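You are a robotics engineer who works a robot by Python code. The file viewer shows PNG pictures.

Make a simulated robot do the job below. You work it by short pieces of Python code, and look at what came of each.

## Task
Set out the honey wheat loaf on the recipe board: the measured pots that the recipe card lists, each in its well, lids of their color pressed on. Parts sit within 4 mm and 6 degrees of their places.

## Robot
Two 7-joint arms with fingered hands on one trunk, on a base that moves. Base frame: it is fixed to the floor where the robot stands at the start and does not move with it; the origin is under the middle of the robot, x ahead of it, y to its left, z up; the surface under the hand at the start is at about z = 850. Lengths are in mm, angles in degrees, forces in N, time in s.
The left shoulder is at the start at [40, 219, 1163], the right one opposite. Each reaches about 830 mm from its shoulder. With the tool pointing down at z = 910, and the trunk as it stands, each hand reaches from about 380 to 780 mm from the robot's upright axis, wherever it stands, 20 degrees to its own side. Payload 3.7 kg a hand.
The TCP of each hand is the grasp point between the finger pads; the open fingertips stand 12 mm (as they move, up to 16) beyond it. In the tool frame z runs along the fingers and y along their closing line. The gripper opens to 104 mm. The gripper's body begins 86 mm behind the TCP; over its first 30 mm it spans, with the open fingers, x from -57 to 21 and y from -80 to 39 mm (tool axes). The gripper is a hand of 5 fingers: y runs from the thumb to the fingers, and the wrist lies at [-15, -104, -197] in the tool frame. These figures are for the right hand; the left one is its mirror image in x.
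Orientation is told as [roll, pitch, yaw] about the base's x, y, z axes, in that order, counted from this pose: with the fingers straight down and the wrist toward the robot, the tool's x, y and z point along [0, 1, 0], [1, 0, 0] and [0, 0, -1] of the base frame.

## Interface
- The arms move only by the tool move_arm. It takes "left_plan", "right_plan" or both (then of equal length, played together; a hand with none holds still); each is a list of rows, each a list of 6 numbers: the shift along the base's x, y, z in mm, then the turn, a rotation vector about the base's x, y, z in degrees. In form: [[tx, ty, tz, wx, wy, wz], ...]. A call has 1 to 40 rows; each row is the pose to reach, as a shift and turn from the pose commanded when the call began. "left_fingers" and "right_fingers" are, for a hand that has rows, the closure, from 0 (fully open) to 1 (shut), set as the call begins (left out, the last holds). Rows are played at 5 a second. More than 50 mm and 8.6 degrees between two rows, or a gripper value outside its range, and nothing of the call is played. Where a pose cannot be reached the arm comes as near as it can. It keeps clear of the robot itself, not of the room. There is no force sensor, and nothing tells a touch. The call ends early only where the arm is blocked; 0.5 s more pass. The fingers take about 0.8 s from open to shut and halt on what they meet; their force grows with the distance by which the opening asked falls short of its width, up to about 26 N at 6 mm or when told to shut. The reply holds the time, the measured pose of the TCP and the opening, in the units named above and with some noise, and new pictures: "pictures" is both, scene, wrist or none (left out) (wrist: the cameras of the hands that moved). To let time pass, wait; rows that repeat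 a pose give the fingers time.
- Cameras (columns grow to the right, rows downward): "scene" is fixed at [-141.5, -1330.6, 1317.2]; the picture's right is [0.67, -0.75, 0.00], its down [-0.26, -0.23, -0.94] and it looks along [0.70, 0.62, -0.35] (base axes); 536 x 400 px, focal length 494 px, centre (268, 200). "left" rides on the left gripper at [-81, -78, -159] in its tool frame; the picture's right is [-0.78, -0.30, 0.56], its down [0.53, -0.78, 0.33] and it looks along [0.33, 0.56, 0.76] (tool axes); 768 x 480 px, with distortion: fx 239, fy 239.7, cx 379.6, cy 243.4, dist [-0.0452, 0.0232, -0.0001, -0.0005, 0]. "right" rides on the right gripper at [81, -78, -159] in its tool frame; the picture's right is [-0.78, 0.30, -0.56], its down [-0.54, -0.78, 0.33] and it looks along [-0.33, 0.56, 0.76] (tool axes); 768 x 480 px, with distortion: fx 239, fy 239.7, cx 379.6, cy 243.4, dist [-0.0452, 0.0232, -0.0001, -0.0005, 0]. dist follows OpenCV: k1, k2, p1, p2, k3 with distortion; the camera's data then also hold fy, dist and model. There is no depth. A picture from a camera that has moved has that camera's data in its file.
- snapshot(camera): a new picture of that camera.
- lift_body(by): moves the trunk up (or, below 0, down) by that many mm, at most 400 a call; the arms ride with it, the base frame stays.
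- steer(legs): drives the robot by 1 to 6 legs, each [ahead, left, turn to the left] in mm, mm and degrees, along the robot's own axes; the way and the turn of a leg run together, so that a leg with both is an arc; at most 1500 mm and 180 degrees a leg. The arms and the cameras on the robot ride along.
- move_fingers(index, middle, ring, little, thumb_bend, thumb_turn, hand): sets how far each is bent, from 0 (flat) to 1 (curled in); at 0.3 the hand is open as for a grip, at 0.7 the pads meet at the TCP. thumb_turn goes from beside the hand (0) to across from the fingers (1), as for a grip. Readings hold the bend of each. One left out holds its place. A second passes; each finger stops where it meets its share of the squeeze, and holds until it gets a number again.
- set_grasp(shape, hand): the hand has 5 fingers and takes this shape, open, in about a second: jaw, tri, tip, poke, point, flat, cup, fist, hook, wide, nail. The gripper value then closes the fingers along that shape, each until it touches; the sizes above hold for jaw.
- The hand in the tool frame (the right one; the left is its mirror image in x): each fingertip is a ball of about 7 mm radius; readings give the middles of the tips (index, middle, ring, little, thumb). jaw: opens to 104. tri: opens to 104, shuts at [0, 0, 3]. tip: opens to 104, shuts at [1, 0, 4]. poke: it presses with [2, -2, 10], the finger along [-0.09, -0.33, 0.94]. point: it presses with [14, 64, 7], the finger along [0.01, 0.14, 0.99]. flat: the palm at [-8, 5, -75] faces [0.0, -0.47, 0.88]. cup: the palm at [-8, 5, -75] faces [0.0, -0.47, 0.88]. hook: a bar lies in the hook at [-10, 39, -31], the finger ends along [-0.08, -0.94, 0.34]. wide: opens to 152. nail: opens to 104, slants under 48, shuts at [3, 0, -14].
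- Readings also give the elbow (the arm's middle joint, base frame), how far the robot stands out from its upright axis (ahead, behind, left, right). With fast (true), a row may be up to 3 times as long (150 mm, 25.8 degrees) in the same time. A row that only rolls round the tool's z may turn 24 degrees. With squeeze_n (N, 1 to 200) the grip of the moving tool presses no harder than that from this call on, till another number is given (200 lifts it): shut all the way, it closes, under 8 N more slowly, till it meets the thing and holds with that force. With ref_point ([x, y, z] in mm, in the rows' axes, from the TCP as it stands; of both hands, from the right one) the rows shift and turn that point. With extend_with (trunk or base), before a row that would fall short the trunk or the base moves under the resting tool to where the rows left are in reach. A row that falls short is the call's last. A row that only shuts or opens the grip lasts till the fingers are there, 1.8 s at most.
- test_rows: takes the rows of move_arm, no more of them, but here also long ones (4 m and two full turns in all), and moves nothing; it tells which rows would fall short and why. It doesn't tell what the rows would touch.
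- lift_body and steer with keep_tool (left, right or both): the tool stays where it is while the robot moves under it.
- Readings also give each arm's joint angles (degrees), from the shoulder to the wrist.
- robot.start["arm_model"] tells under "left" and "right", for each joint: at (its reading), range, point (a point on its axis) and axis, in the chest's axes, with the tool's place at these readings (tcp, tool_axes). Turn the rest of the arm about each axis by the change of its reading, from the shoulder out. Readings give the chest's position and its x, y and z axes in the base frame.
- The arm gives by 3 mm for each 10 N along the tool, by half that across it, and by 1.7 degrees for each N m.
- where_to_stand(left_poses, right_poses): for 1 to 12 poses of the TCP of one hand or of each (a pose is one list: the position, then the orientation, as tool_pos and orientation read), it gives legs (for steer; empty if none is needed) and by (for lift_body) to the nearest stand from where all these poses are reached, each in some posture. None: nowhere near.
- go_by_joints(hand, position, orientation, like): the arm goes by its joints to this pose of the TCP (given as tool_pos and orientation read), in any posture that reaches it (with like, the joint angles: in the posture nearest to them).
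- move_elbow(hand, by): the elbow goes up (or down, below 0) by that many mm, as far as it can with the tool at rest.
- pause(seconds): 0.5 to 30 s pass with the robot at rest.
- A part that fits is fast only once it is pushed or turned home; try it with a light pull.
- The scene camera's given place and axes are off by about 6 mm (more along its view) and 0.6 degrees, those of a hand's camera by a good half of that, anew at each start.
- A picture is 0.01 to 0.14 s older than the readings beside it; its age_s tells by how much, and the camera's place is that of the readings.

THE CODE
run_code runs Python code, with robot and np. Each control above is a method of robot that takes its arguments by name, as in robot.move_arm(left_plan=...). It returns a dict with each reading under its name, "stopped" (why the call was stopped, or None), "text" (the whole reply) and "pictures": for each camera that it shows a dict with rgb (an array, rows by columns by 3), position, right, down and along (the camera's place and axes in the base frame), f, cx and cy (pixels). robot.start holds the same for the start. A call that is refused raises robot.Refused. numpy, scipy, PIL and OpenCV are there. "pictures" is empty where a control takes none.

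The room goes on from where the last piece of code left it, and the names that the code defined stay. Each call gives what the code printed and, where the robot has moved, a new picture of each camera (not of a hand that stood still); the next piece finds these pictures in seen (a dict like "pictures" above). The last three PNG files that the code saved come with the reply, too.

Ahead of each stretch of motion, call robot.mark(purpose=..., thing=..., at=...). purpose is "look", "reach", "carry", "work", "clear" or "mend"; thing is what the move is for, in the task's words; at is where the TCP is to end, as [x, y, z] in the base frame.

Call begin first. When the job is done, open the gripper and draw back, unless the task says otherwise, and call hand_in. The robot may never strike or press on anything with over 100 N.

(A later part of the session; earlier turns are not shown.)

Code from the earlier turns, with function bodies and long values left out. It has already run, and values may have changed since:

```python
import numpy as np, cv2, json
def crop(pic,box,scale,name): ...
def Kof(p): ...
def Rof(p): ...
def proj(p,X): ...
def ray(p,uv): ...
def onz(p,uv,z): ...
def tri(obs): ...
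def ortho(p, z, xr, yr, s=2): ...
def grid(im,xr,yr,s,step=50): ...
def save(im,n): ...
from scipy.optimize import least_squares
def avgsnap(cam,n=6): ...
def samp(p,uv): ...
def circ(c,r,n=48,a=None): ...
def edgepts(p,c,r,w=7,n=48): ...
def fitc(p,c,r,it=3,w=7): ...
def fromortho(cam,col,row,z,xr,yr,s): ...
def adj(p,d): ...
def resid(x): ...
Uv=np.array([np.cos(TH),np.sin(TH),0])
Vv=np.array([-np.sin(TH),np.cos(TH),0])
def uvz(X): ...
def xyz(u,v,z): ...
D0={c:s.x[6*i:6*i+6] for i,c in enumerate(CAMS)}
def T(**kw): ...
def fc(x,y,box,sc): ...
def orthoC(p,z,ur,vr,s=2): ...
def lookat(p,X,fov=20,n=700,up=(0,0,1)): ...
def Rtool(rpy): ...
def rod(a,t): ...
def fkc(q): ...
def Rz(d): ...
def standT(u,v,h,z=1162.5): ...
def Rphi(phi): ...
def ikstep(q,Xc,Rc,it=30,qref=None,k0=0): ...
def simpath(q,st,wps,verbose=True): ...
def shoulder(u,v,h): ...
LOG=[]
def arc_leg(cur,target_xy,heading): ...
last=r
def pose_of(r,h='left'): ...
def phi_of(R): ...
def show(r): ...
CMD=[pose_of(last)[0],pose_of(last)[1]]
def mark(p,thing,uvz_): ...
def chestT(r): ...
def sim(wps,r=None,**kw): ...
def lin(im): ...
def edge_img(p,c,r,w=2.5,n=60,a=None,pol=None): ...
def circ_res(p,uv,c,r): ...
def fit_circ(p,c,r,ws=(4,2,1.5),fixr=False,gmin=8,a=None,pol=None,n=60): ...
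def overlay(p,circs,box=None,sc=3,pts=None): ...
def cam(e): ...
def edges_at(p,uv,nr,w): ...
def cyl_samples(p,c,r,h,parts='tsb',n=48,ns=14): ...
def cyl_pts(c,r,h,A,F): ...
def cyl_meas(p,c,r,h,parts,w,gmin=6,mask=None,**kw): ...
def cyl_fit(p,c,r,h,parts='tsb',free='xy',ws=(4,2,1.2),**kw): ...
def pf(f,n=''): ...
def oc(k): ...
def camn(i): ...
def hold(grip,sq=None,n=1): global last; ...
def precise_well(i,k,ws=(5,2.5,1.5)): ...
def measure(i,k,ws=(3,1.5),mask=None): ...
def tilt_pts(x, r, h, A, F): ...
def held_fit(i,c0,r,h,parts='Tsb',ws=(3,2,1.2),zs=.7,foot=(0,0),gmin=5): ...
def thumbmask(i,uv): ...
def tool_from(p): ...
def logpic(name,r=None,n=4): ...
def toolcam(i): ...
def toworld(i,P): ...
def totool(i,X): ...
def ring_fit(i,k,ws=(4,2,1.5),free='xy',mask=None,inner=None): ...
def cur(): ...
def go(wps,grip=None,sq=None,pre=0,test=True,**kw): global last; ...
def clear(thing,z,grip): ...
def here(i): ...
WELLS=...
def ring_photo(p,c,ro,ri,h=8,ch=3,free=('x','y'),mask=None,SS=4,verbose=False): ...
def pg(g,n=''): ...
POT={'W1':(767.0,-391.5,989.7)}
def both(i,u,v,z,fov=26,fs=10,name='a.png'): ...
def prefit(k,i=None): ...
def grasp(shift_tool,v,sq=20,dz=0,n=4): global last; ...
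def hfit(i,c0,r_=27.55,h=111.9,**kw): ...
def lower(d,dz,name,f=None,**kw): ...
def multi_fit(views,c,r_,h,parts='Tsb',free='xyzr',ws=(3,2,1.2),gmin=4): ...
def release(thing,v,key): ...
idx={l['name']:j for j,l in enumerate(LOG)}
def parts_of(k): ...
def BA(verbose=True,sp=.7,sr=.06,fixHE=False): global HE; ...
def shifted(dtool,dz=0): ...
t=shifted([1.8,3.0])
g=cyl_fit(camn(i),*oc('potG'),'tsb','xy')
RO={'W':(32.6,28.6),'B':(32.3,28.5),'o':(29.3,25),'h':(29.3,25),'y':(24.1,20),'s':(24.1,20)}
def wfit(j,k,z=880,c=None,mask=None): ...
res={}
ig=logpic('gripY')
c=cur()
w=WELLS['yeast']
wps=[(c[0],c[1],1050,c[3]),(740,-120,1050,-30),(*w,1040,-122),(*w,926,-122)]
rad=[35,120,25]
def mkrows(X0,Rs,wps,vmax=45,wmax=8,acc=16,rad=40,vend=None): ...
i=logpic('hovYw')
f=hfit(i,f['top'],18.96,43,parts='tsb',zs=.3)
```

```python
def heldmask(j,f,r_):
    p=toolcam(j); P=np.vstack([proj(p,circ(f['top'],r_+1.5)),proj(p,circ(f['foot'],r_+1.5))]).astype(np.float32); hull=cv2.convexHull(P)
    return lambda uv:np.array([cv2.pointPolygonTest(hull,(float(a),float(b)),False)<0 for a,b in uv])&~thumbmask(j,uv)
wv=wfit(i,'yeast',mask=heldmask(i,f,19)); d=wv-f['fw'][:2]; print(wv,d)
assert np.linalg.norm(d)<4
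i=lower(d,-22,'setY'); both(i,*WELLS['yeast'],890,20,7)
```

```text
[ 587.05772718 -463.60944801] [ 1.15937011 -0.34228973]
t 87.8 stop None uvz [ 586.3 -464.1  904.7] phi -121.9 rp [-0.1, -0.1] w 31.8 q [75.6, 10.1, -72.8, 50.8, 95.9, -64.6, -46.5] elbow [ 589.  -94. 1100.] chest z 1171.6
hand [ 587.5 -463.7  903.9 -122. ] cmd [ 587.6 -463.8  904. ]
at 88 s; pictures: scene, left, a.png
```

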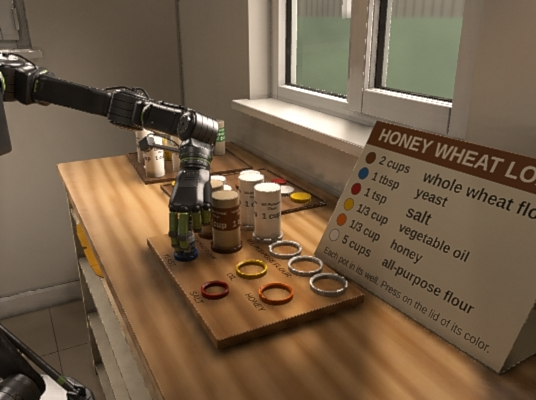

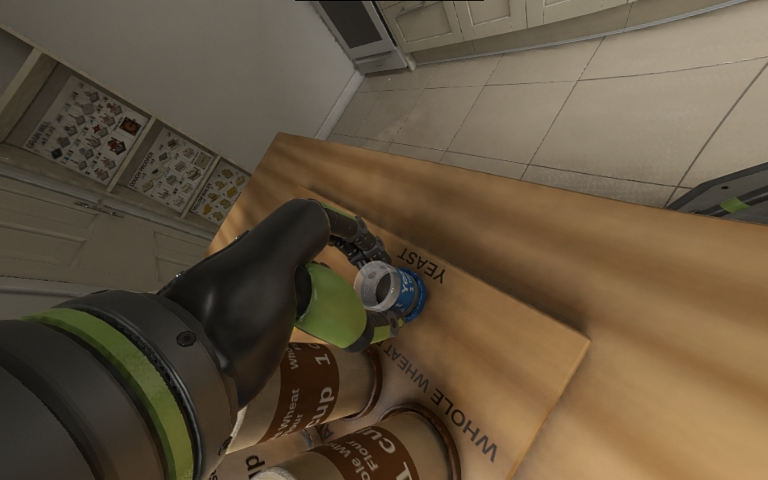

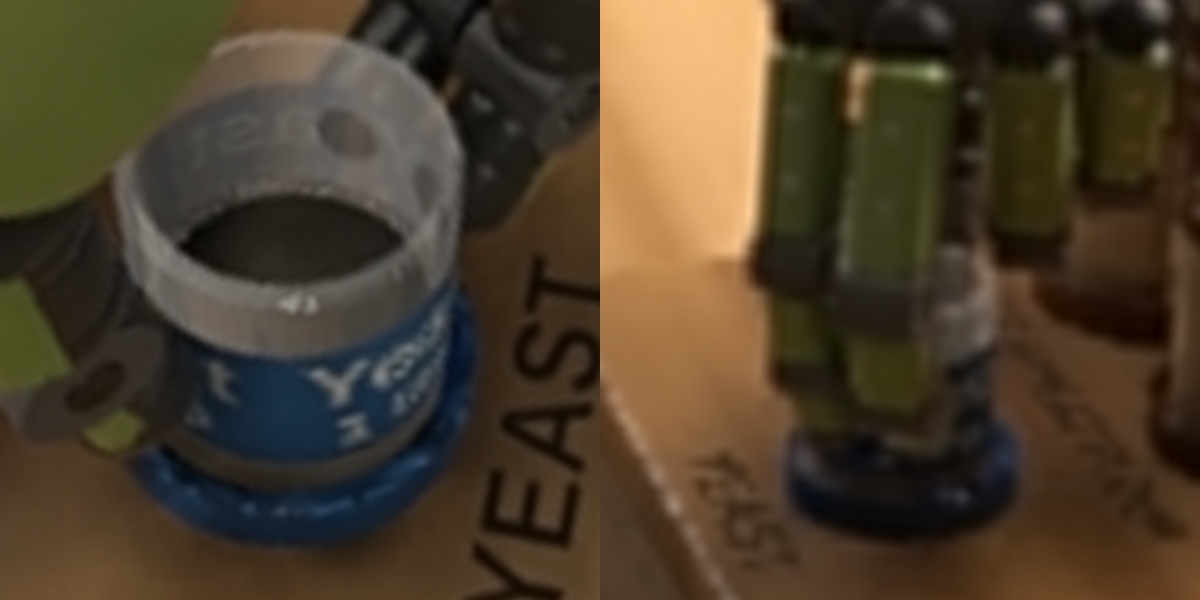

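```python
c=release('yeast pot',.42,'Y'); i=len(LOG)-1
f=cyl_fit(camn(i),xyz(587,-463.6,917.5),18.96,30,'ts','xy',mask=lambda A,F,uv:~thumbmask(i,uv)); pf(f,'yeast'); print(totool(i,f['c']).round(1))
f=cyl_fit(camn(i),xyz(587,-463.6,917.5),18.96,30,'Ts','xyz',mask=lambda A,F,uv:~thumbmask(i,uv)); pf(f,'yeast'); print(totool(i,f['c']).round(1))
ims=[]
for j,k,fov in [(7,'lidG',14),(19,'lidR2',10),(19,'lidW2',18),(2,'lidO',12),(16,'lidBL',9),(9,'lidW4',14)]:
    c_,r_,_=oc(k); q=lookat(camn(j),c_-[0,0,6],fov,500); ims.append(overlay(q,[(c_,r_),(c_-[0,0,12],r_)],sc=1))
save(np.vstack([np.hstack(ims[:3]),np.hstack(ims[3:])]),'a.png')
```

```text
t 89.3 stop None uvz [ 586.  -464.2  904.4] phi -121.9 rp [-0.1, -0.1] w 61.1 q [75.5, 10.1, -72.8, 50.7, 95.9, -64.5, -46.6] elbow [ 589.  -94. 1100.] chest z 1171.6
tips [[-8.6, 36.3, 4.1], [8.0, 37.2, 4.1], [24.5, -6.0, -55.5], [36.0, -8.4, -62.0], [-0.2, -38.9, 3.0]]
[ 587.2 -463.9  903.7 -122. ]
yeast (array([ 587.1, -462.6,  917.5]), 'r', 18.96, 'h', 30, 'n', 45, 48, 'e', np.float64(0.11))
[ -0.8  -1.  -13.8]
yeast (array([ 587.3, -463.2,  916.7]), 'r', 18.96, 'h', 30, 'n', 60, 68, 'e', np.float64(0.15))
[ -0.3  -0.6 -13. ]
at 89 s; pictures: scene, left, a.png
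```

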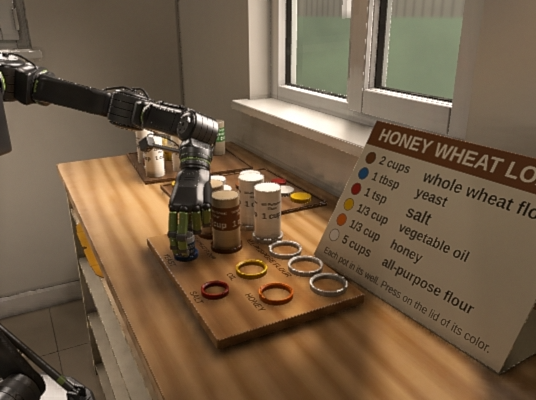

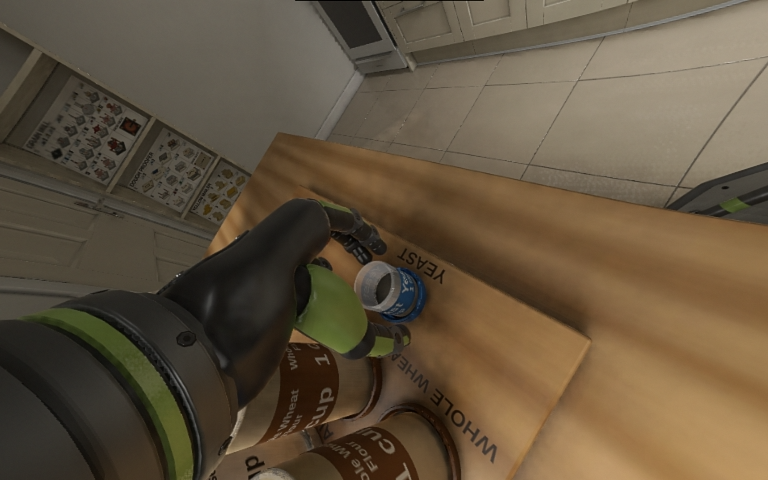

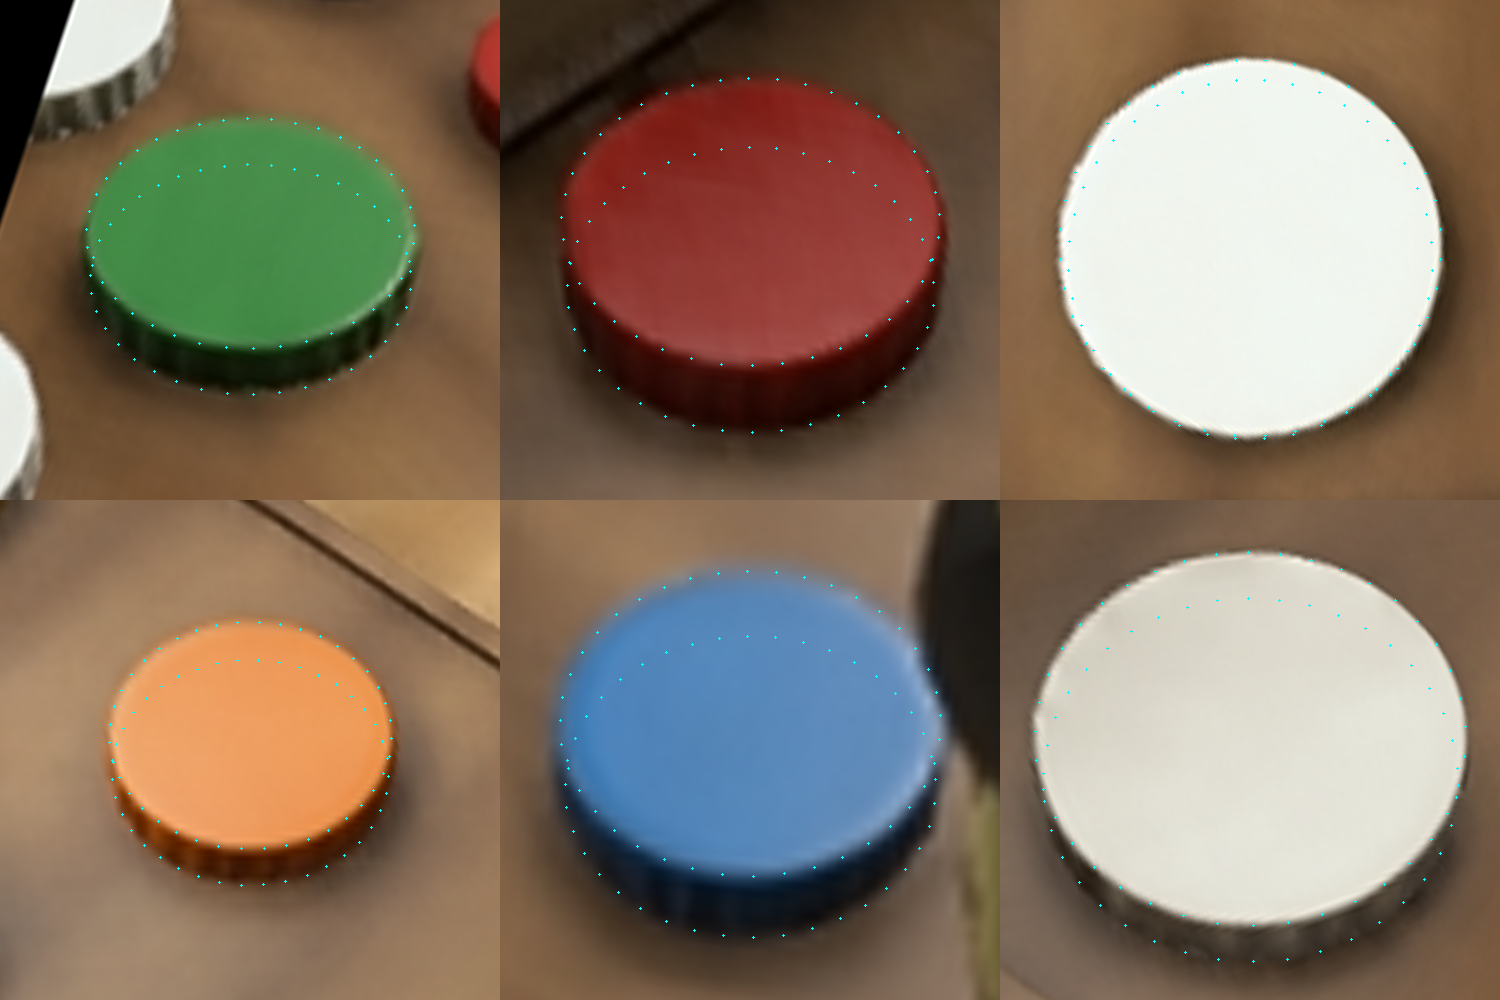

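```python
POT['yeast']=(587.2,-463.2,916.8)
save(np.hstack([orthoC(camn(2),861,(650,1030),(-360,40),2),orthoC(camn(17),861,(650,1030),(-360,40),2)]),'a.png')
L=uvz(oc('lidBL')[0]); c=cur(); mark('reach','blue lid',(L[0],L[1],870))
wps=[(c[0],c[1],1030,-122),(L[0],L[1],1030,-125),(L[0],L[1],890,-125)]
sim(wps,rad=25); r=go(wps,rad=25,grip=.48,vend=10); i=logpic('hovBL')
def lidfit(i,k,z=None):
    c_,r_,_=oc(k)
    f=cyl_fit(camn(i),c_,r_,0,'T','xy',ws=(5,2.5,1.5),mask=lambda A,F,uv:~thumbmask(i,uv)); pf(f,k); t=totool(i,f['c']); print('in tool',t.round(1),here(i)); return f,t
f,t=lidfit(i,'lidBL'); save(overlay(camn(i),[],(280,170,560,420),4,f['uv']),'b.png')
```

```text
rows 13 q [ 70.  38. -67.  60. 105. -75. -67.] min [ 70.  10. -73.  51.  96. -86. -67.] max [ 87.  39. -65.  63. 107. -66. -41.] err 0.0 elbow [ 645.   49. 1088.] zmin 1088.0
t 92.6 stop None uvz [ 725.8 -277.9  890.8] phi -124.8 rp [-0.1, -0.3] w 53.8 q [70.6, 38.3, -68.1, 60.7, 106.2, -74.6, -67.3] elbow [ 645.   55. 1092.] chest z 1171.0
lidBL (array([ 728.3, -276.6,  870.3]), 'r', np.float64(21.01), 'h', 0, 'n', 48, 48, 'e', np.float64(0.1))
in tool [ 1.  -1.  19.3] [ 727.  -276.8  889.6 -125. ]
at 93 s; pictures: scene, left, a.png, b.png
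```

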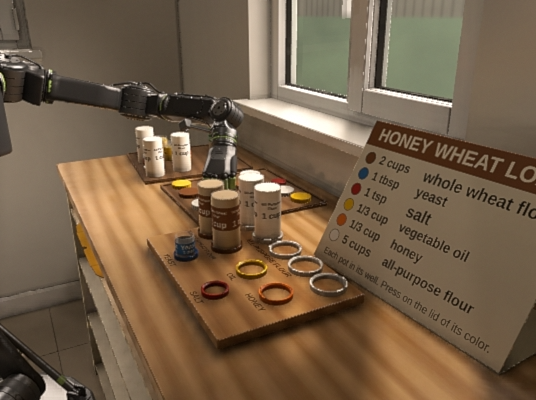

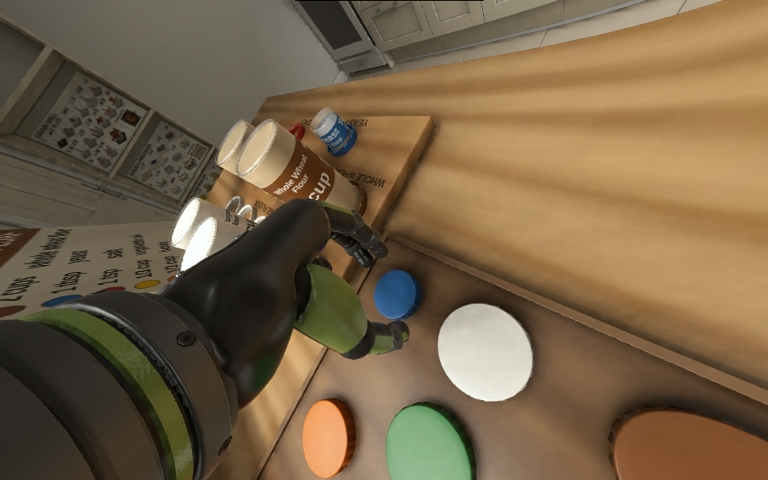

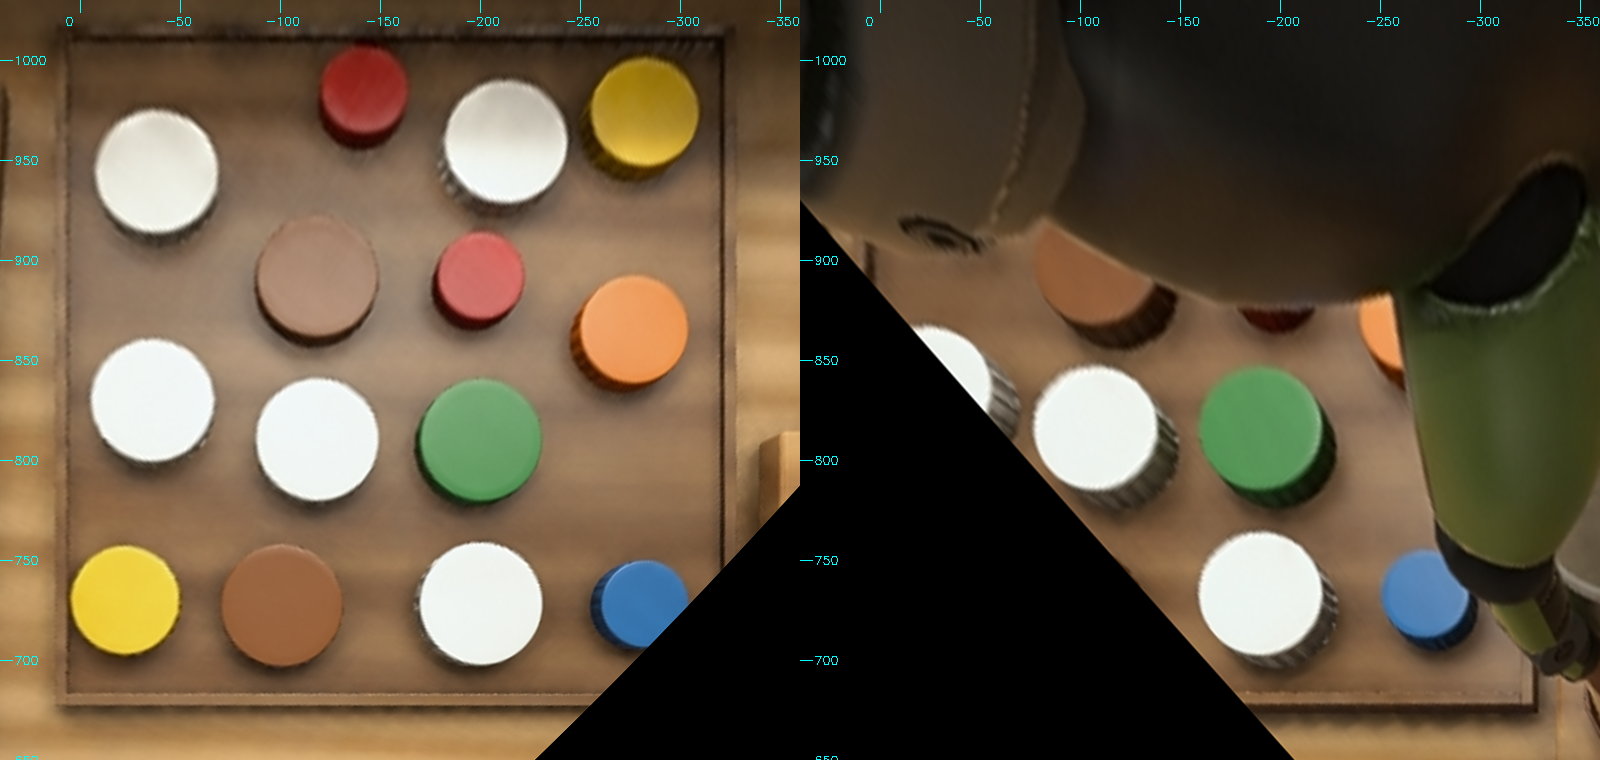

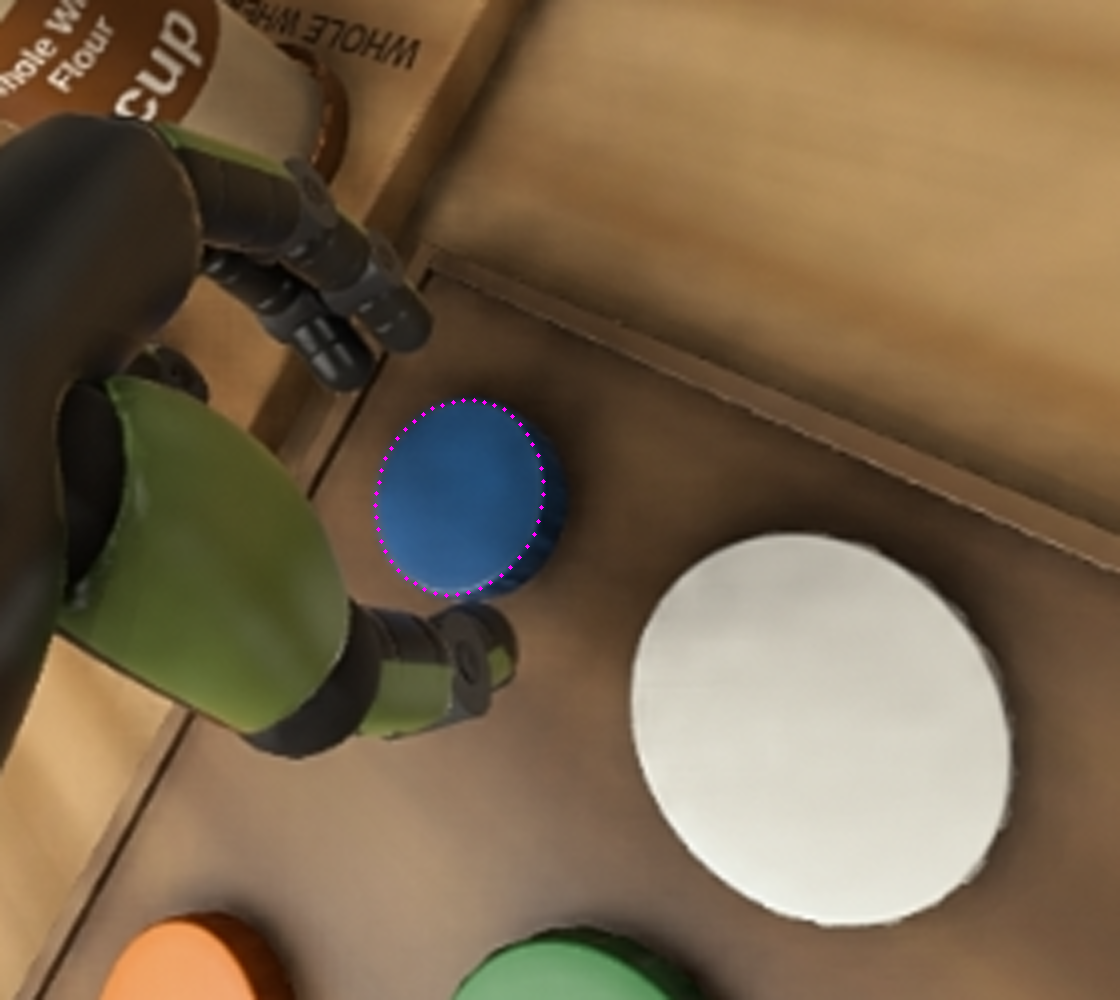

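```python
t0=shifted([.5,-1.0]); r=go([t0+[0,0,-8,0],t0+[0,0,-21.5,0]],acc=7,vend=3,rad=3); i=logpic('preBL'); print('cmd',uvz(CMD[0]).round(1),last['left_fingertips'],last['left_bend'])
f,t=lidfit(i,'lidBL')
g=cyl_fit(camn(i),*oc('lidW1'),'T','xyz'); pf(g); print(totool(i,g['c']).round(1))
g=cyl_fit(camn(i-1),*oc('lidW1'),'T','xyz'); pf(g); print(totool(i-1,g['c']).round(1))
save(overlay(camn(i),[],(320,200,460,370),7,f['uv']),'b.png')
```

```text
t 93.6 stop None uvz [ 726.5 -277.3  868.7] phi -124.8 rp [-0.1, -0.3] w 53.8 q [68.6, 37.5, -67.9, 59.2, 105.7, -73.2, -69.3] elbow [ 642.   51. 1082.] chest z 1171.0
cmd [ 728.4 -276.4  868.5] [[-9.0, 34.4, 3.7], [7.4, 34.5, 2.7], [25.3, -7.3, -55.1], [36.0, -8.4, -62.0], [0.1, -36.1, 2.8]] [0.49, 0.5, 0.95, 0.96, 0.49, 1.0]
lidBL (array([ 728.7, -276.7,  870.3]), 'r', np.float64(21.01), 'h', 0, 'n', 47, 48, 'e', np.float64(0.13))
in tool [ 1.2 -0.1  0.9] [ 727.7 -276.1  871.2 -124.9]
 (array([ 728.7, -196.9,  870.4]), 'r', np.float64(29.62), 'h', np.float64(-0.0), 'n', 47, 48, 'e', np.float64(0.09))
[-44.5 -65.6   0.7]
 (array([ 728.6, -197.7,  868.9]), 'r', np.float64(29.62), 'h', np.float64(-0.0), 'n', 47, 47, 'e', np.float64(0.09))
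[-44.  -65.7  20.5]
at 94 s; pictures: scene, left, b.png
```

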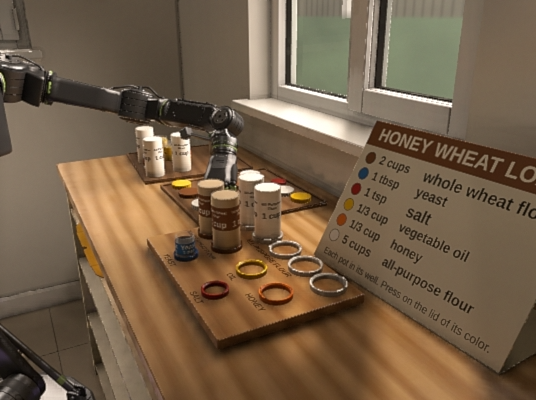

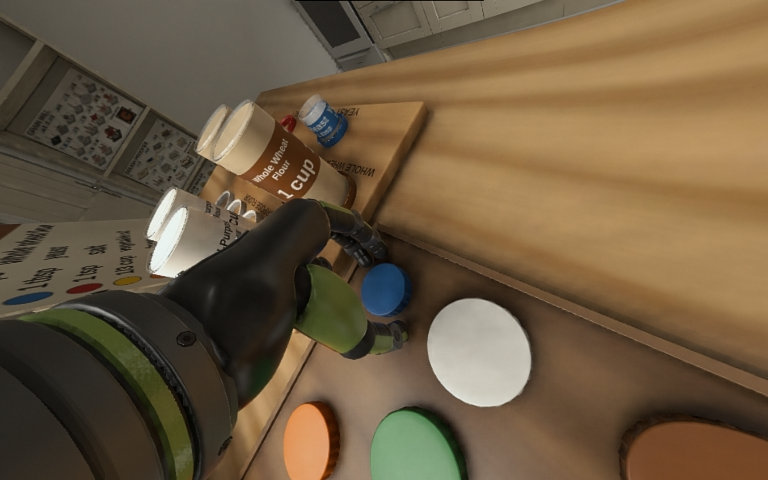

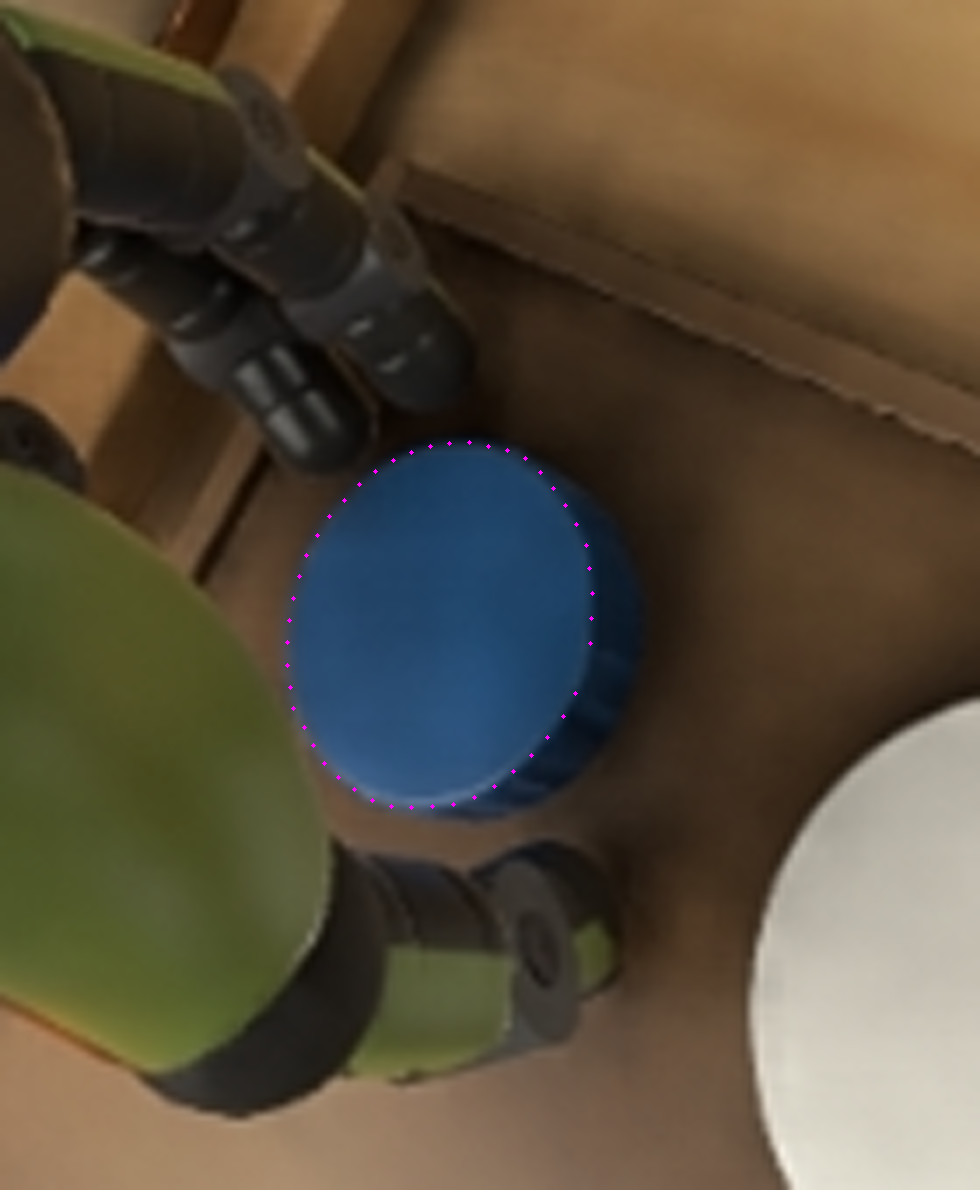

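```python
def lid_held(i,c0,r_,ws=(4,2,1.2),n0=(0,0)):
    """top circle of the held lid in the tool frame, with tilt"""
    p=toolcam(i); x=np.r_[c0,n0].astype(float); A=np.linspace(0,2*np.pi,90,endpoint=False)
    def P(x,A,r_=r_,d=0):
        n=np.array([x[3],x[4],1.]); n/=np.linalg.norm(n); e1=np.cross([0,1,0],n); e1/=np.linalg.norm(e1); e2=np.cross(n,e1)
        return x[:3]+r_*(np.outer(np.cos(A),e1)+np.outer(np.sin(A),e2))+d*n
    for w in ws:
        uv=proj(p,P(x,A)); t=proj(p,P(x,A+.01))-uv; t/=np.linalg.norm(t,axis=1)[:,None]; nr=np.stack([t[:,1],-t[:,0]],1)
        m,g,ok=edges_at(p,uv,nr,w); ok&=(g>4)&~thumbmask(i,uv); a,m,nr=A[ok],m[ok],nr[ok]
        f=lambda x:np.r_[((proj(p,P(x,a))-m)*nr).sum(1),(x[2]-c0[2])/2*.3,x[3:]/.1*.3]
        s=least_squares(f,x,loss='cauchy',f_scale=.3,x_scale=[1,1,1,.03,.03]); x=s.x
    good=abs(s.fun[:len(m)])<.5; tw=uvz(toworld(i,x[:3]))
    print('lid in tool',x[:3].round(1),'tilt',np.degrees(x[3:]).round(1),'n',good.sum(),len(m),'world',tw.round(1),'hand',here(i))
    return dict(x=x,top=x[:3],uv=m[good],tw=tw,p=p)
hold(.665,20); ig=logpic('gripBL'); g=lid_held(ig,[1,0,.7],21.0)
assert 31<last['left_width']<42
c=cur(); w=POT['yeast']; mark('carry','blue lid',(w[0],w[1],920))
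wps=[(c[0],c[1],1032,-125),(w[0],w[1],1032,-122),(w[0],w[1],942,-122)]
sim(wps,rad=25); r=go(wps,rad=25,vend=10); i=logpic('hovLY'); print(last['left_fingertips']); g=lid_held(i,g['top'],21.0)
sc=avgsnap('scene',4)[0]
save(np.hstack([overlay(camn(i),[(xyz(*w),19)],(330,230,450,350),6,g['uv']),lookat(adj(sc,D0['scene']),xyz(w[0],w[1],925),6,720)['rgb']]),'a.png')
```

```text
t 94.3 stop None uvz [ 726.4 -275.6  870.7] phi -124.8 rp [-0.1, -0.2] w 41.4 q [68.6, 37.5, -68.0, 59.1, 105.6, -73.3, -69.2] elbow [ 642.   51. 1082.] chest z 1169.3
tips [[-8.7, 26.1, 3.5], [7.7, 26.1, 4.4], [25.3, -7.3, -55.1], [36.0, -8.4, -62.0], [0.0, -31.0, 3.4]]
lid in tool [1.1 0.1 0.2] tilt [0.3 0.3] n 72 75 world [ 727.9 -275.5  869.4] hand [ 727.1 -274.8  869.6 -124.9]
rows 13 q [ 80.  10. -73.  51.  98. -67. -44.] min [ 70.  10. -73.  51.  98. -86. -68.] max [ 88.  39. -66.  62. 107. -67. -41.] err 0.0 elbow [ 593.  -96. 1119.] zmin 1087.0
t 97.6 stop None uvz [ 586.  -463.1  942.7] phi -122.1 rp [-0.1, 0.0] w 34.1 q [79.9, 11.1, -73.7, 52.9, 98.3, -67.1, -43.7] elbow [ 601.  -92. 1121.] chest z 1169.3
[[-9.3, 22.7, 4.4], [7.8, 23.1, 3.7], [25.0, -4.3, -64.3], [36.1, -4.4, -70.2], [-0.3, -27.7, 2.8]]
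lid in tool [1.5 0.3 1.6] tilt [ 5.3 -4.2] n 49 63 world [ 588.9 -463.7  940.6] hand [ 587.8 -462.7  942.2 -122.1]
at 98 s; pictures: scene, left, a.png
```

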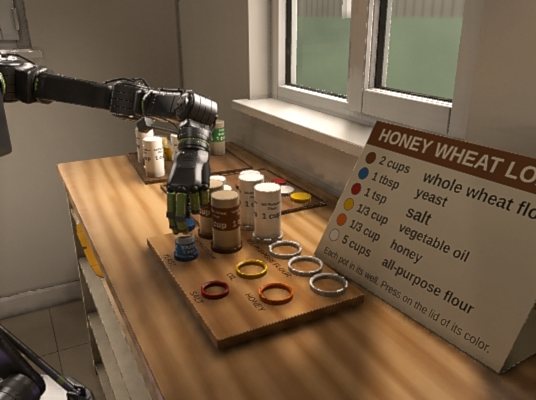

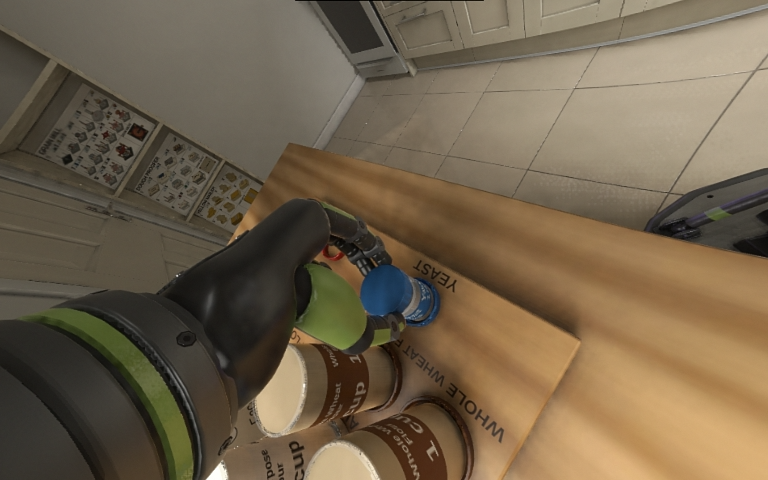

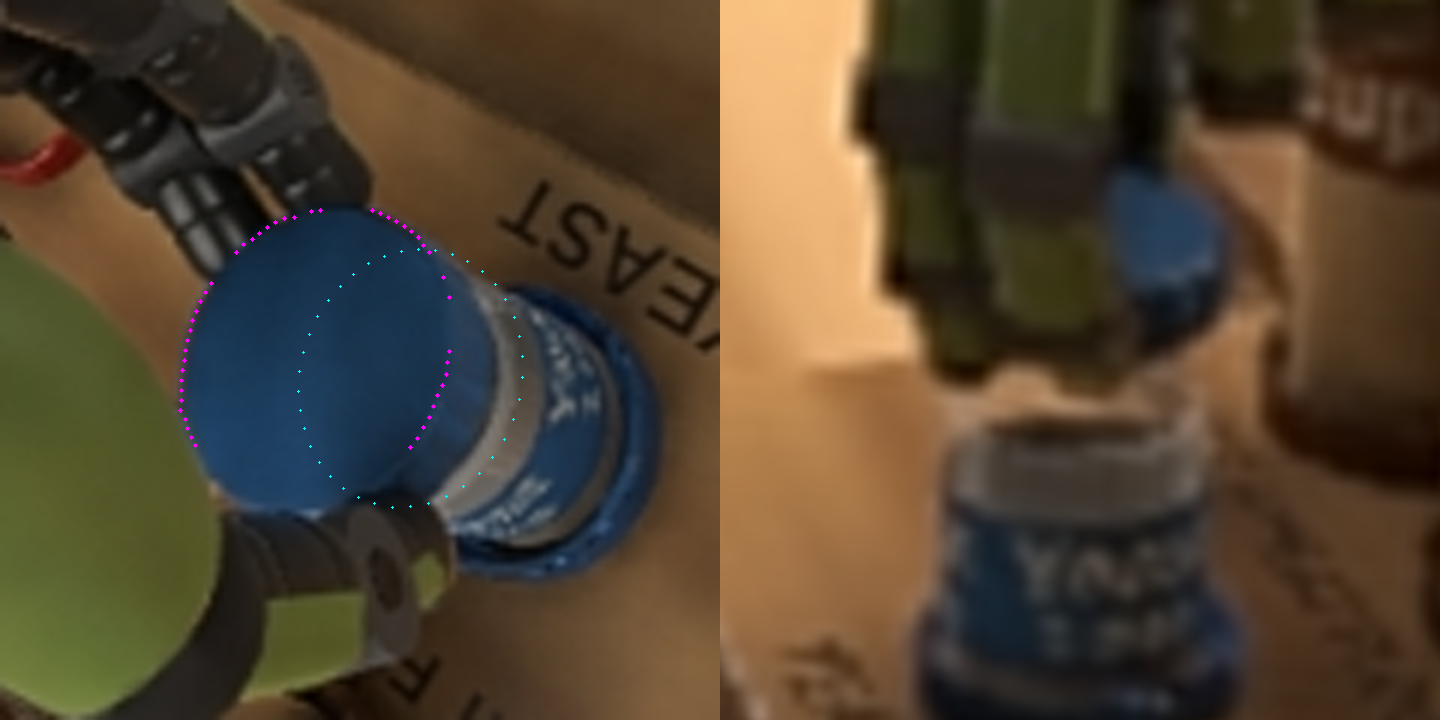

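```python
def enh(p,box,sc,gain=None):
    im=p['rgb'][box[1]:box[3],box[0]:box[2]].astype(float); im=255*(im/255)**.6; im=np.clip((im-np.percentile(im,1))/(np.percentile(im,99)-np.percentile(im,1))*255,0,255)
    return cv2.resize(im.astype(np.uint8),None,fx=sc,fy=sc,interpolation=cv2.INTER_CUBIC)
LOG[i]['p']['rgb']=avgsnap('left',12)[0]['rgb']
box=(345,250,430,335); ims=[]
for j in (ig,i):
    im=enh(LOG[j]['p'],box,9); p=toolcam(j)
    for d,r_ in((0,21),(11.5,21.3)):
        for q in (proj(p,circ([1.1,.1,.2+d],r_,36))-box[:2]+.5)*9-.5: cv2.circle(im,(int(q[0]),int(q[1])),1,(255,255,0),-1)
    ims.append(im)
save(np.hstack(ims),'a.png')
```

```text
at 98 s; pictures: a.png
```

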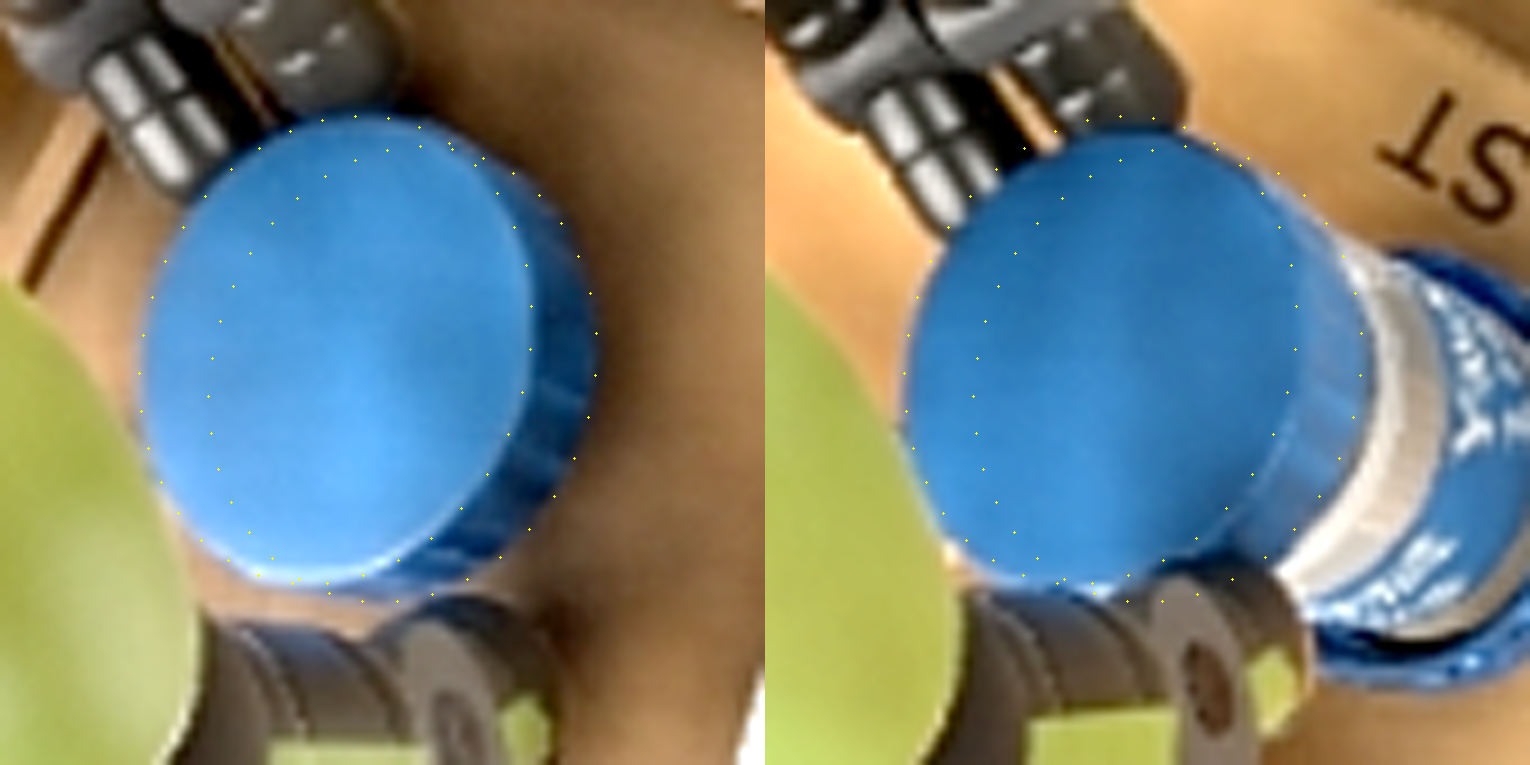

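```python
def lid_held(i,c0,r_,ws=(3,1.8,1.2),st=.03,sz=1.5,h=11.3,dr=.4,verbose=True):
    p=toolcam(i); x=np.r_[c0,0,0].astype(float); a=np.linspace(0,2*np.pi,90,endpoint=False)
    d=p['position'][:2]-x[:2]; a0=np.arctan2(d[1],d[0]); da=abs((a-a0+np.pi)%(2*np.pi)-np.pi); near=a[da<1.25]
    A=np.r_[a,near]; Dp=np.r_[np.zeros(90),np.full(len(near),h)]; Rr=np.r_[np.full(90,r_),np.full(len(near),r_+dr)]
    def P(x,A,Dp,Rr):
        n=np.array([x[3],x[4],1.]); n/=np.linalg.norm(n); e1=np.cross([0,1,0],n); e1/=np.linalg.norm(e1); e2=np.cross(n,e1)
        return x[:3]+Rr[:,None]*(np.outer(np.cos(A),e1)+np.outer(np.sin(A),e2))+np.outer(Dp,n)
    for w in ws:
        uv=proj(p,P(x,A,Dp,Rr)); t=proj(p,P(x,A+.01,Dp,Rr))-uv; t/=np.linalg.norm(t,axis=1)[:,None]; nr=np.stack([t[:,1],-t[:,0]],1)
        m,g,ok=edges_at(p,uv,nr,w); ok&=(g>3)&~thumbmask(i,uv); m,nr=m[ok],nr[ok]
        f=lambda x:np.r_[((proj(p,P(x,A[ok],Dp[ok],Rr[ok]))-m)*nr).sum(1),(x[2]-c0[2])/sz*.6,x[3:]/st*.6]
        s=least_squares(f,x,loss='cauchy',f_scale=.5,x_scale=[1,1,1,.03,.03]); x=s.x
    good=abs(s.fun[:len(m)])<.6; mouth=x[:3]+h*np.r_[x[3:],1]; tw=uvz(toworld(i,x[:3])); mw=uvz(toworld(i,mouth))
    if verbose: print('lid in tool',x[:3].round(1),'tilt',np.degrees(x[3:]).round(1),'n',good.sum(),len(m),'top',tw.round(1),'mouth',mw.round(1),'hand',here(i))
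    return dict(x=x,top=x[:3],foot=mouth,uv=m[good],tw=tw,mw=mw,p=p)
g0=lid_held(ig,[1.1,.1,.2],21.0); g=lid_held(i,[.5,-1.2,.2],21.0); g_=lid_held(i,[.5,-1.2,.2],21.0,st=.2)
# board map from the lettering
ZB=873.0
def bortho(p,ur,vr,s=2):
    us=np.arange(ur[1],ur[0],-1/s); vs=np.arange(vr[1],vr[0],-1/s); Ug,Vg=np.meshgrid(us,vs,indexing='ij')
    uv=proj(p,(Ug[...,None]*Uv+Vg[...,None]*Vv+[0,0,ZB]).reshape(-1,3)).reshape(Ug.shape+(2,)).astype(np.float32)
    return cv2.remap(p['rgb'],uv[...,0],uv[...,1],cv2.INTER_CUBIC)
ur=(525,815); vr=(-755,-335)
save(np.vstack([np.hstack([grid(bortho(camn(j),ur,vr,1.8),ur,vr,1.8) for j in js]) for js in ((6,11),(idx['hovY']+5,i))]),'a.png')
print([(j,l['name']) for j,l in enumerate(LOG)][24:])
```

```text
lid in tool [1.4 0.4 0.7] tilt [0.6 0.6] n 98 103 top [ 728.  -276.   868.8] mouth [ 728.  -276.2  857.5] hand [ 727.1 -274.8  869.6 -124.9]
lid in tool [-0.4 -2.4 -2.8] tilt [ 2.  -4.5] n 57 84 top [ 588.8 -460.5  945. ] mouth [ 589.5 -459.9  933.7] hand [ 587.8 -462.7  942.2 -122.1]
lid in tool [-0.3 -2.2 -2.5] tilt [ 2.5 -4.8] n 57 84 top [ 588.8 -460.7  944.7] mouth [ 589.6 -460.1  933.4] hand [ 587.8 -462.7  942.2 -122.1]
[(24, 'hovY'), (25, 'preY'), (26, 'gripY'), (27, 'hovYw'), (28, 'setY'), (29, 'relY'), (30, 'hovBL'), (31, 'preBL'), (32, 'gripBL'), (33, 'hovLY')]
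at 98 s; pictures: a.png
```

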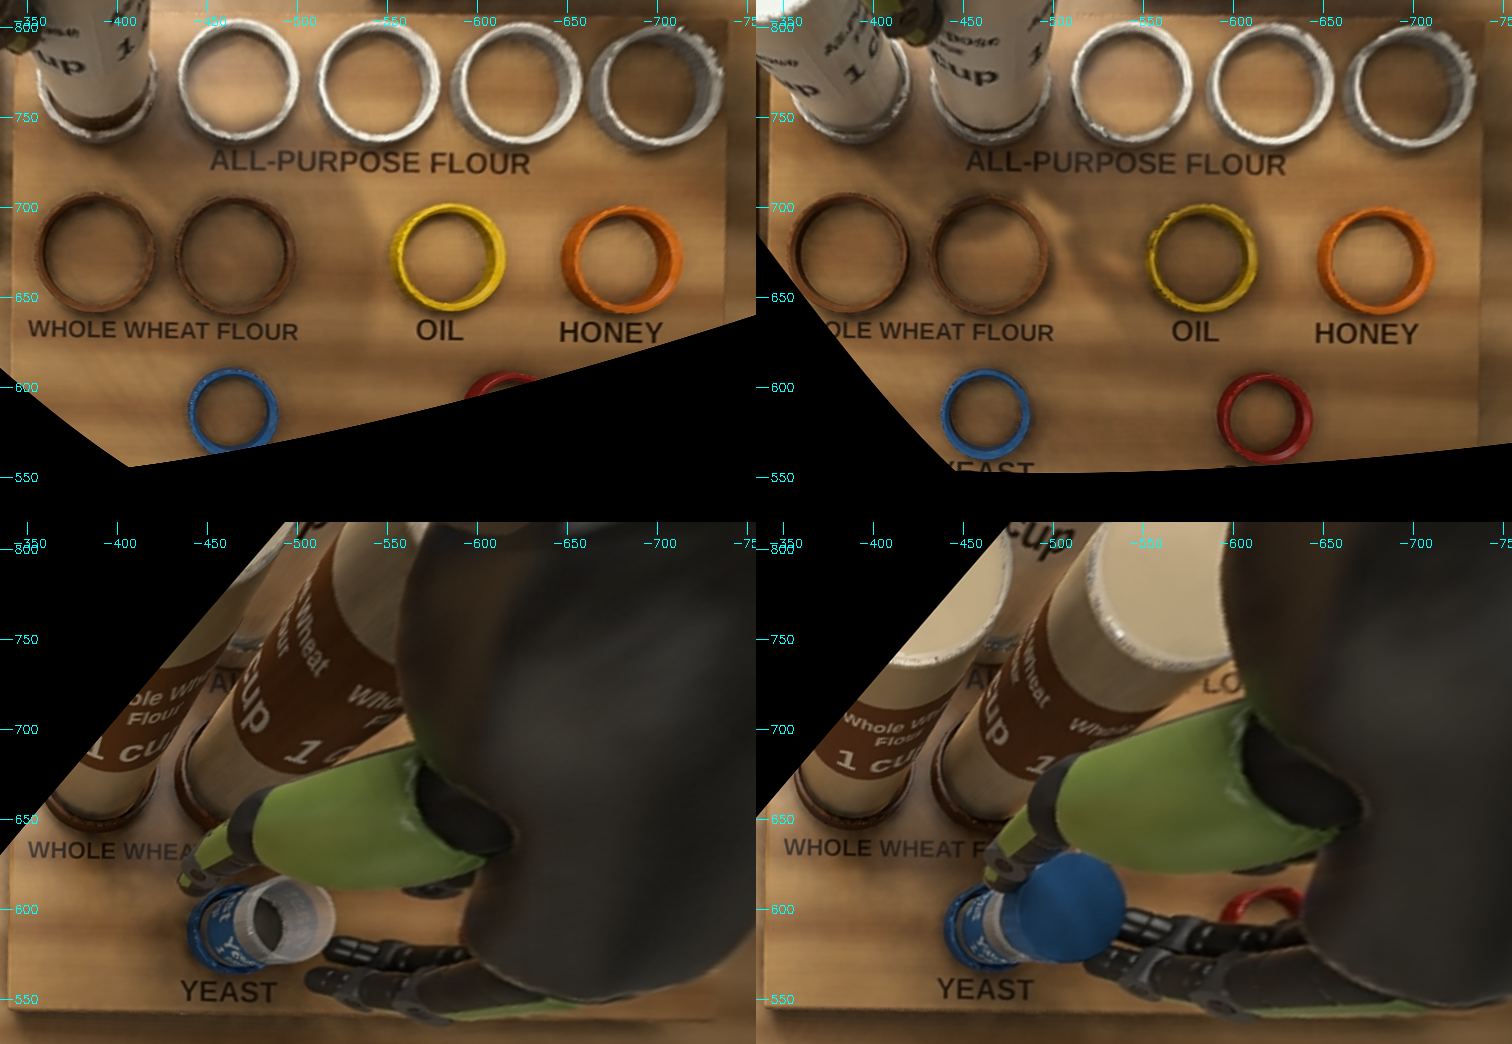

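```python
def lidview(j,g,r_,sc=9,pad=43):
    p=toolcam(j); c=proj(p,g['top']+[0,0,4])[0].round().astype(int); box=(c[0]-pad,c[1]-pad,c[0]+pad,c[1]+pad); im=enh(LOG[j]['p'],box,sc)
    x=np.r_[g['x'][:3],np.array(g['x'][3:])*11.3]
    for F,rr in((0,r_),(1,r_+.4)):
        A=np.linspace(0,2*np.pi,36,endpoint=False)
        for q in (proj(p,tilt_pts(x,rr,11.3,A,np.full(36,F)))-box[:2]+.5)*sc-.5: cv2.circle(im,(int(q[0]),int(q[1])),1,(255,255,0),-1)
    for q in (g['uv']-box[:2]+.5)*sc-.5: cv2.circle(im,(int(q[0]),int(q[1])),2,(255,0,255),-1)
    return im
save(np.hstack([lidview(ig,g0,21),lidview(i,g,21)]),'a.png')
TEXT={'ALL':((716,734),(-530,-449)),'FLOUR':((715,733),(-632,-560)),'WHOLE':((624,640),(-398,-348)),'WHEAT':((623,640),(-452,-400)),'FLOUR2':((623,639),(-503,-454)),'OIL':((622,641),(-596,-563)),'HONEY':((620,639),(-706,-642)),'YEAST':((545,562),(-492,-432)),'SALT':((543,561),(-640,-592))}
def hp(im):
    g_=np.log(im.astype(np.float32).mean(2)+8); return cv2.GaussianBlur(g_,(0,0),1.5)-cv2.GaussianBlur(g_,(0,0),12)
def textshift(j,k,ref):
    (u0,u1),(v0,v1)=TEXT[k]; s=3; m=6
    T_=hp(bortho(camn(ref),(u0-8,u1+8),(v0-8,v1+8),s))[8*s:-8*s,8*s:-8*s]; I=hp(bortho(camn(j),(u0-8-m,u1+8+m),(v0-8-m,v1+8+m),s))[8*s:-8*s,8*s:-8*s]
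    R_=cv2.matchTemplate(I,T_,cv2.TM_CCOEFF_NORMED); y,x=np.unravel_index(R_.argmax(),R_.shape)
    if min(y,x)==0 or y==R_.shape[0]-1 or x==R_.shape[1]-1: return np.zeros(2),0
    dy=.5*(R_[y-1,x]-R_[y+1,x])/(R_[y-1,x]-2*R_[y,x]+R_[y+1,x]); dx=.5*(R_[y,x-1]-R_[y,x+1])/(R_[y,x-1]-2*R_[y,x]+R_[y,x+1])
    return -np.array([y+dy-m*s,x+dx-m*s])/s,R_[y,x]
for j in (6,7,11,17,21,27,28,29,33):
    print(j,[(k,np.round(d,1).tolist(),round(float(q),2)) for k in TEXT for d,q in [textshift(j,k,16)] if q>.7])
```

```text
6 [('ALL', [0.2, -0.1], 0.88), ('FLOUR', [0.2, -0.3], 0.93), ('WHOLE', [0.0, -0.1], 0.96), ('WHEAT', [0.1, -0.2], 0.95), ('FLOUR2', [0.1, -0.3], 0.96), ('OIL', [0.1, -0.4], 0.97), ('HONEY', [0.3, -0.6], 0.79)]
7 [('ALL', [-0.1, 0.2], 0.87), ('FLOUR', [-0.1, 0.4], 0.92), ('WHOLE', [0.0, 0.0], 0.96), ('WHEAT', [0.1, 0.0], 0.96), ('FLOUR2', [0.0, 0.0], 0.97), ('OIL', [0.0, 0.2], 0.97)]
11 [('ALL', [-0.3, -0.0], 0.93), ('FLOUR', [-0.4, -0.2], 0.91), ('WHEAT', [-0.4, 0.1], 0.97), ('FLOUR2', [-0.4, -0.0], 0.96), ('OIL', [-0.5, -0.2], 0.98), ('HONEY', [-0.5, -0.4], 0.97)]
17 [('ALL', [-0.1, 0.5], 0.96), ('FLOUR', [-0.1, 0.7], 0.96), ('WHOLE', [0.0, 0.3], 0.97), ('WHEAT', [0.1, 0.4], 0.98), ('FLOUR2', [0.0, 0.5], 0.98), ('OIL', [0.0, 0.7], 1.0), ('HONEY', [0.0, 0.9], 0.98), ('YEAST', [0.2, 0.5], 0.98), ('SALT', [0.2, 0.8], 0.98)]
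21 [('FLOUR', [-0.2, -0.2], 0.95), ('WHOLE', [-0.1, -0.2], 0.97), ('WHEAT', [-0.1, -0.4], 0.98), ('FLOUR2', [-0.1, -0.4], 0.96), ('OIL', [-0.2, -0.4], 0.97), ('HONEY', [-0.1, -0.2], 0.98), ('YEAST', [-0.2, -0.5], 0.98), ('SALT', [-0.1, -0.5], 0.98)]
27 [('WHOLE', [0.4, 0.3], 0.96), ('WHEAT', [0.3, 0.5], 0.95), ('YEAST', [0.7, 0.6], 0.98)]
28 [('WHOLE', [0.4, 0.2], 0.93), ('WHEAT', [0.3, 0.4], 0.93), ('YEAST', [0.8, 0.5], 0.97)]
29 [('WHOLE', [0.4, 0.1], 0.92), ('WHEAT', [0.4, 0.3], 0.77), ('YEAST', [0.7, 0.4], 0.97)]
33 [('WHOLE', [2.0, 0.1], 0.95), ('WHEAT', [2.0, 0.1], 0.96), ('YEAST', [2.1, -0.0], 0.98)]
at 98 s; pictures: a.png
```

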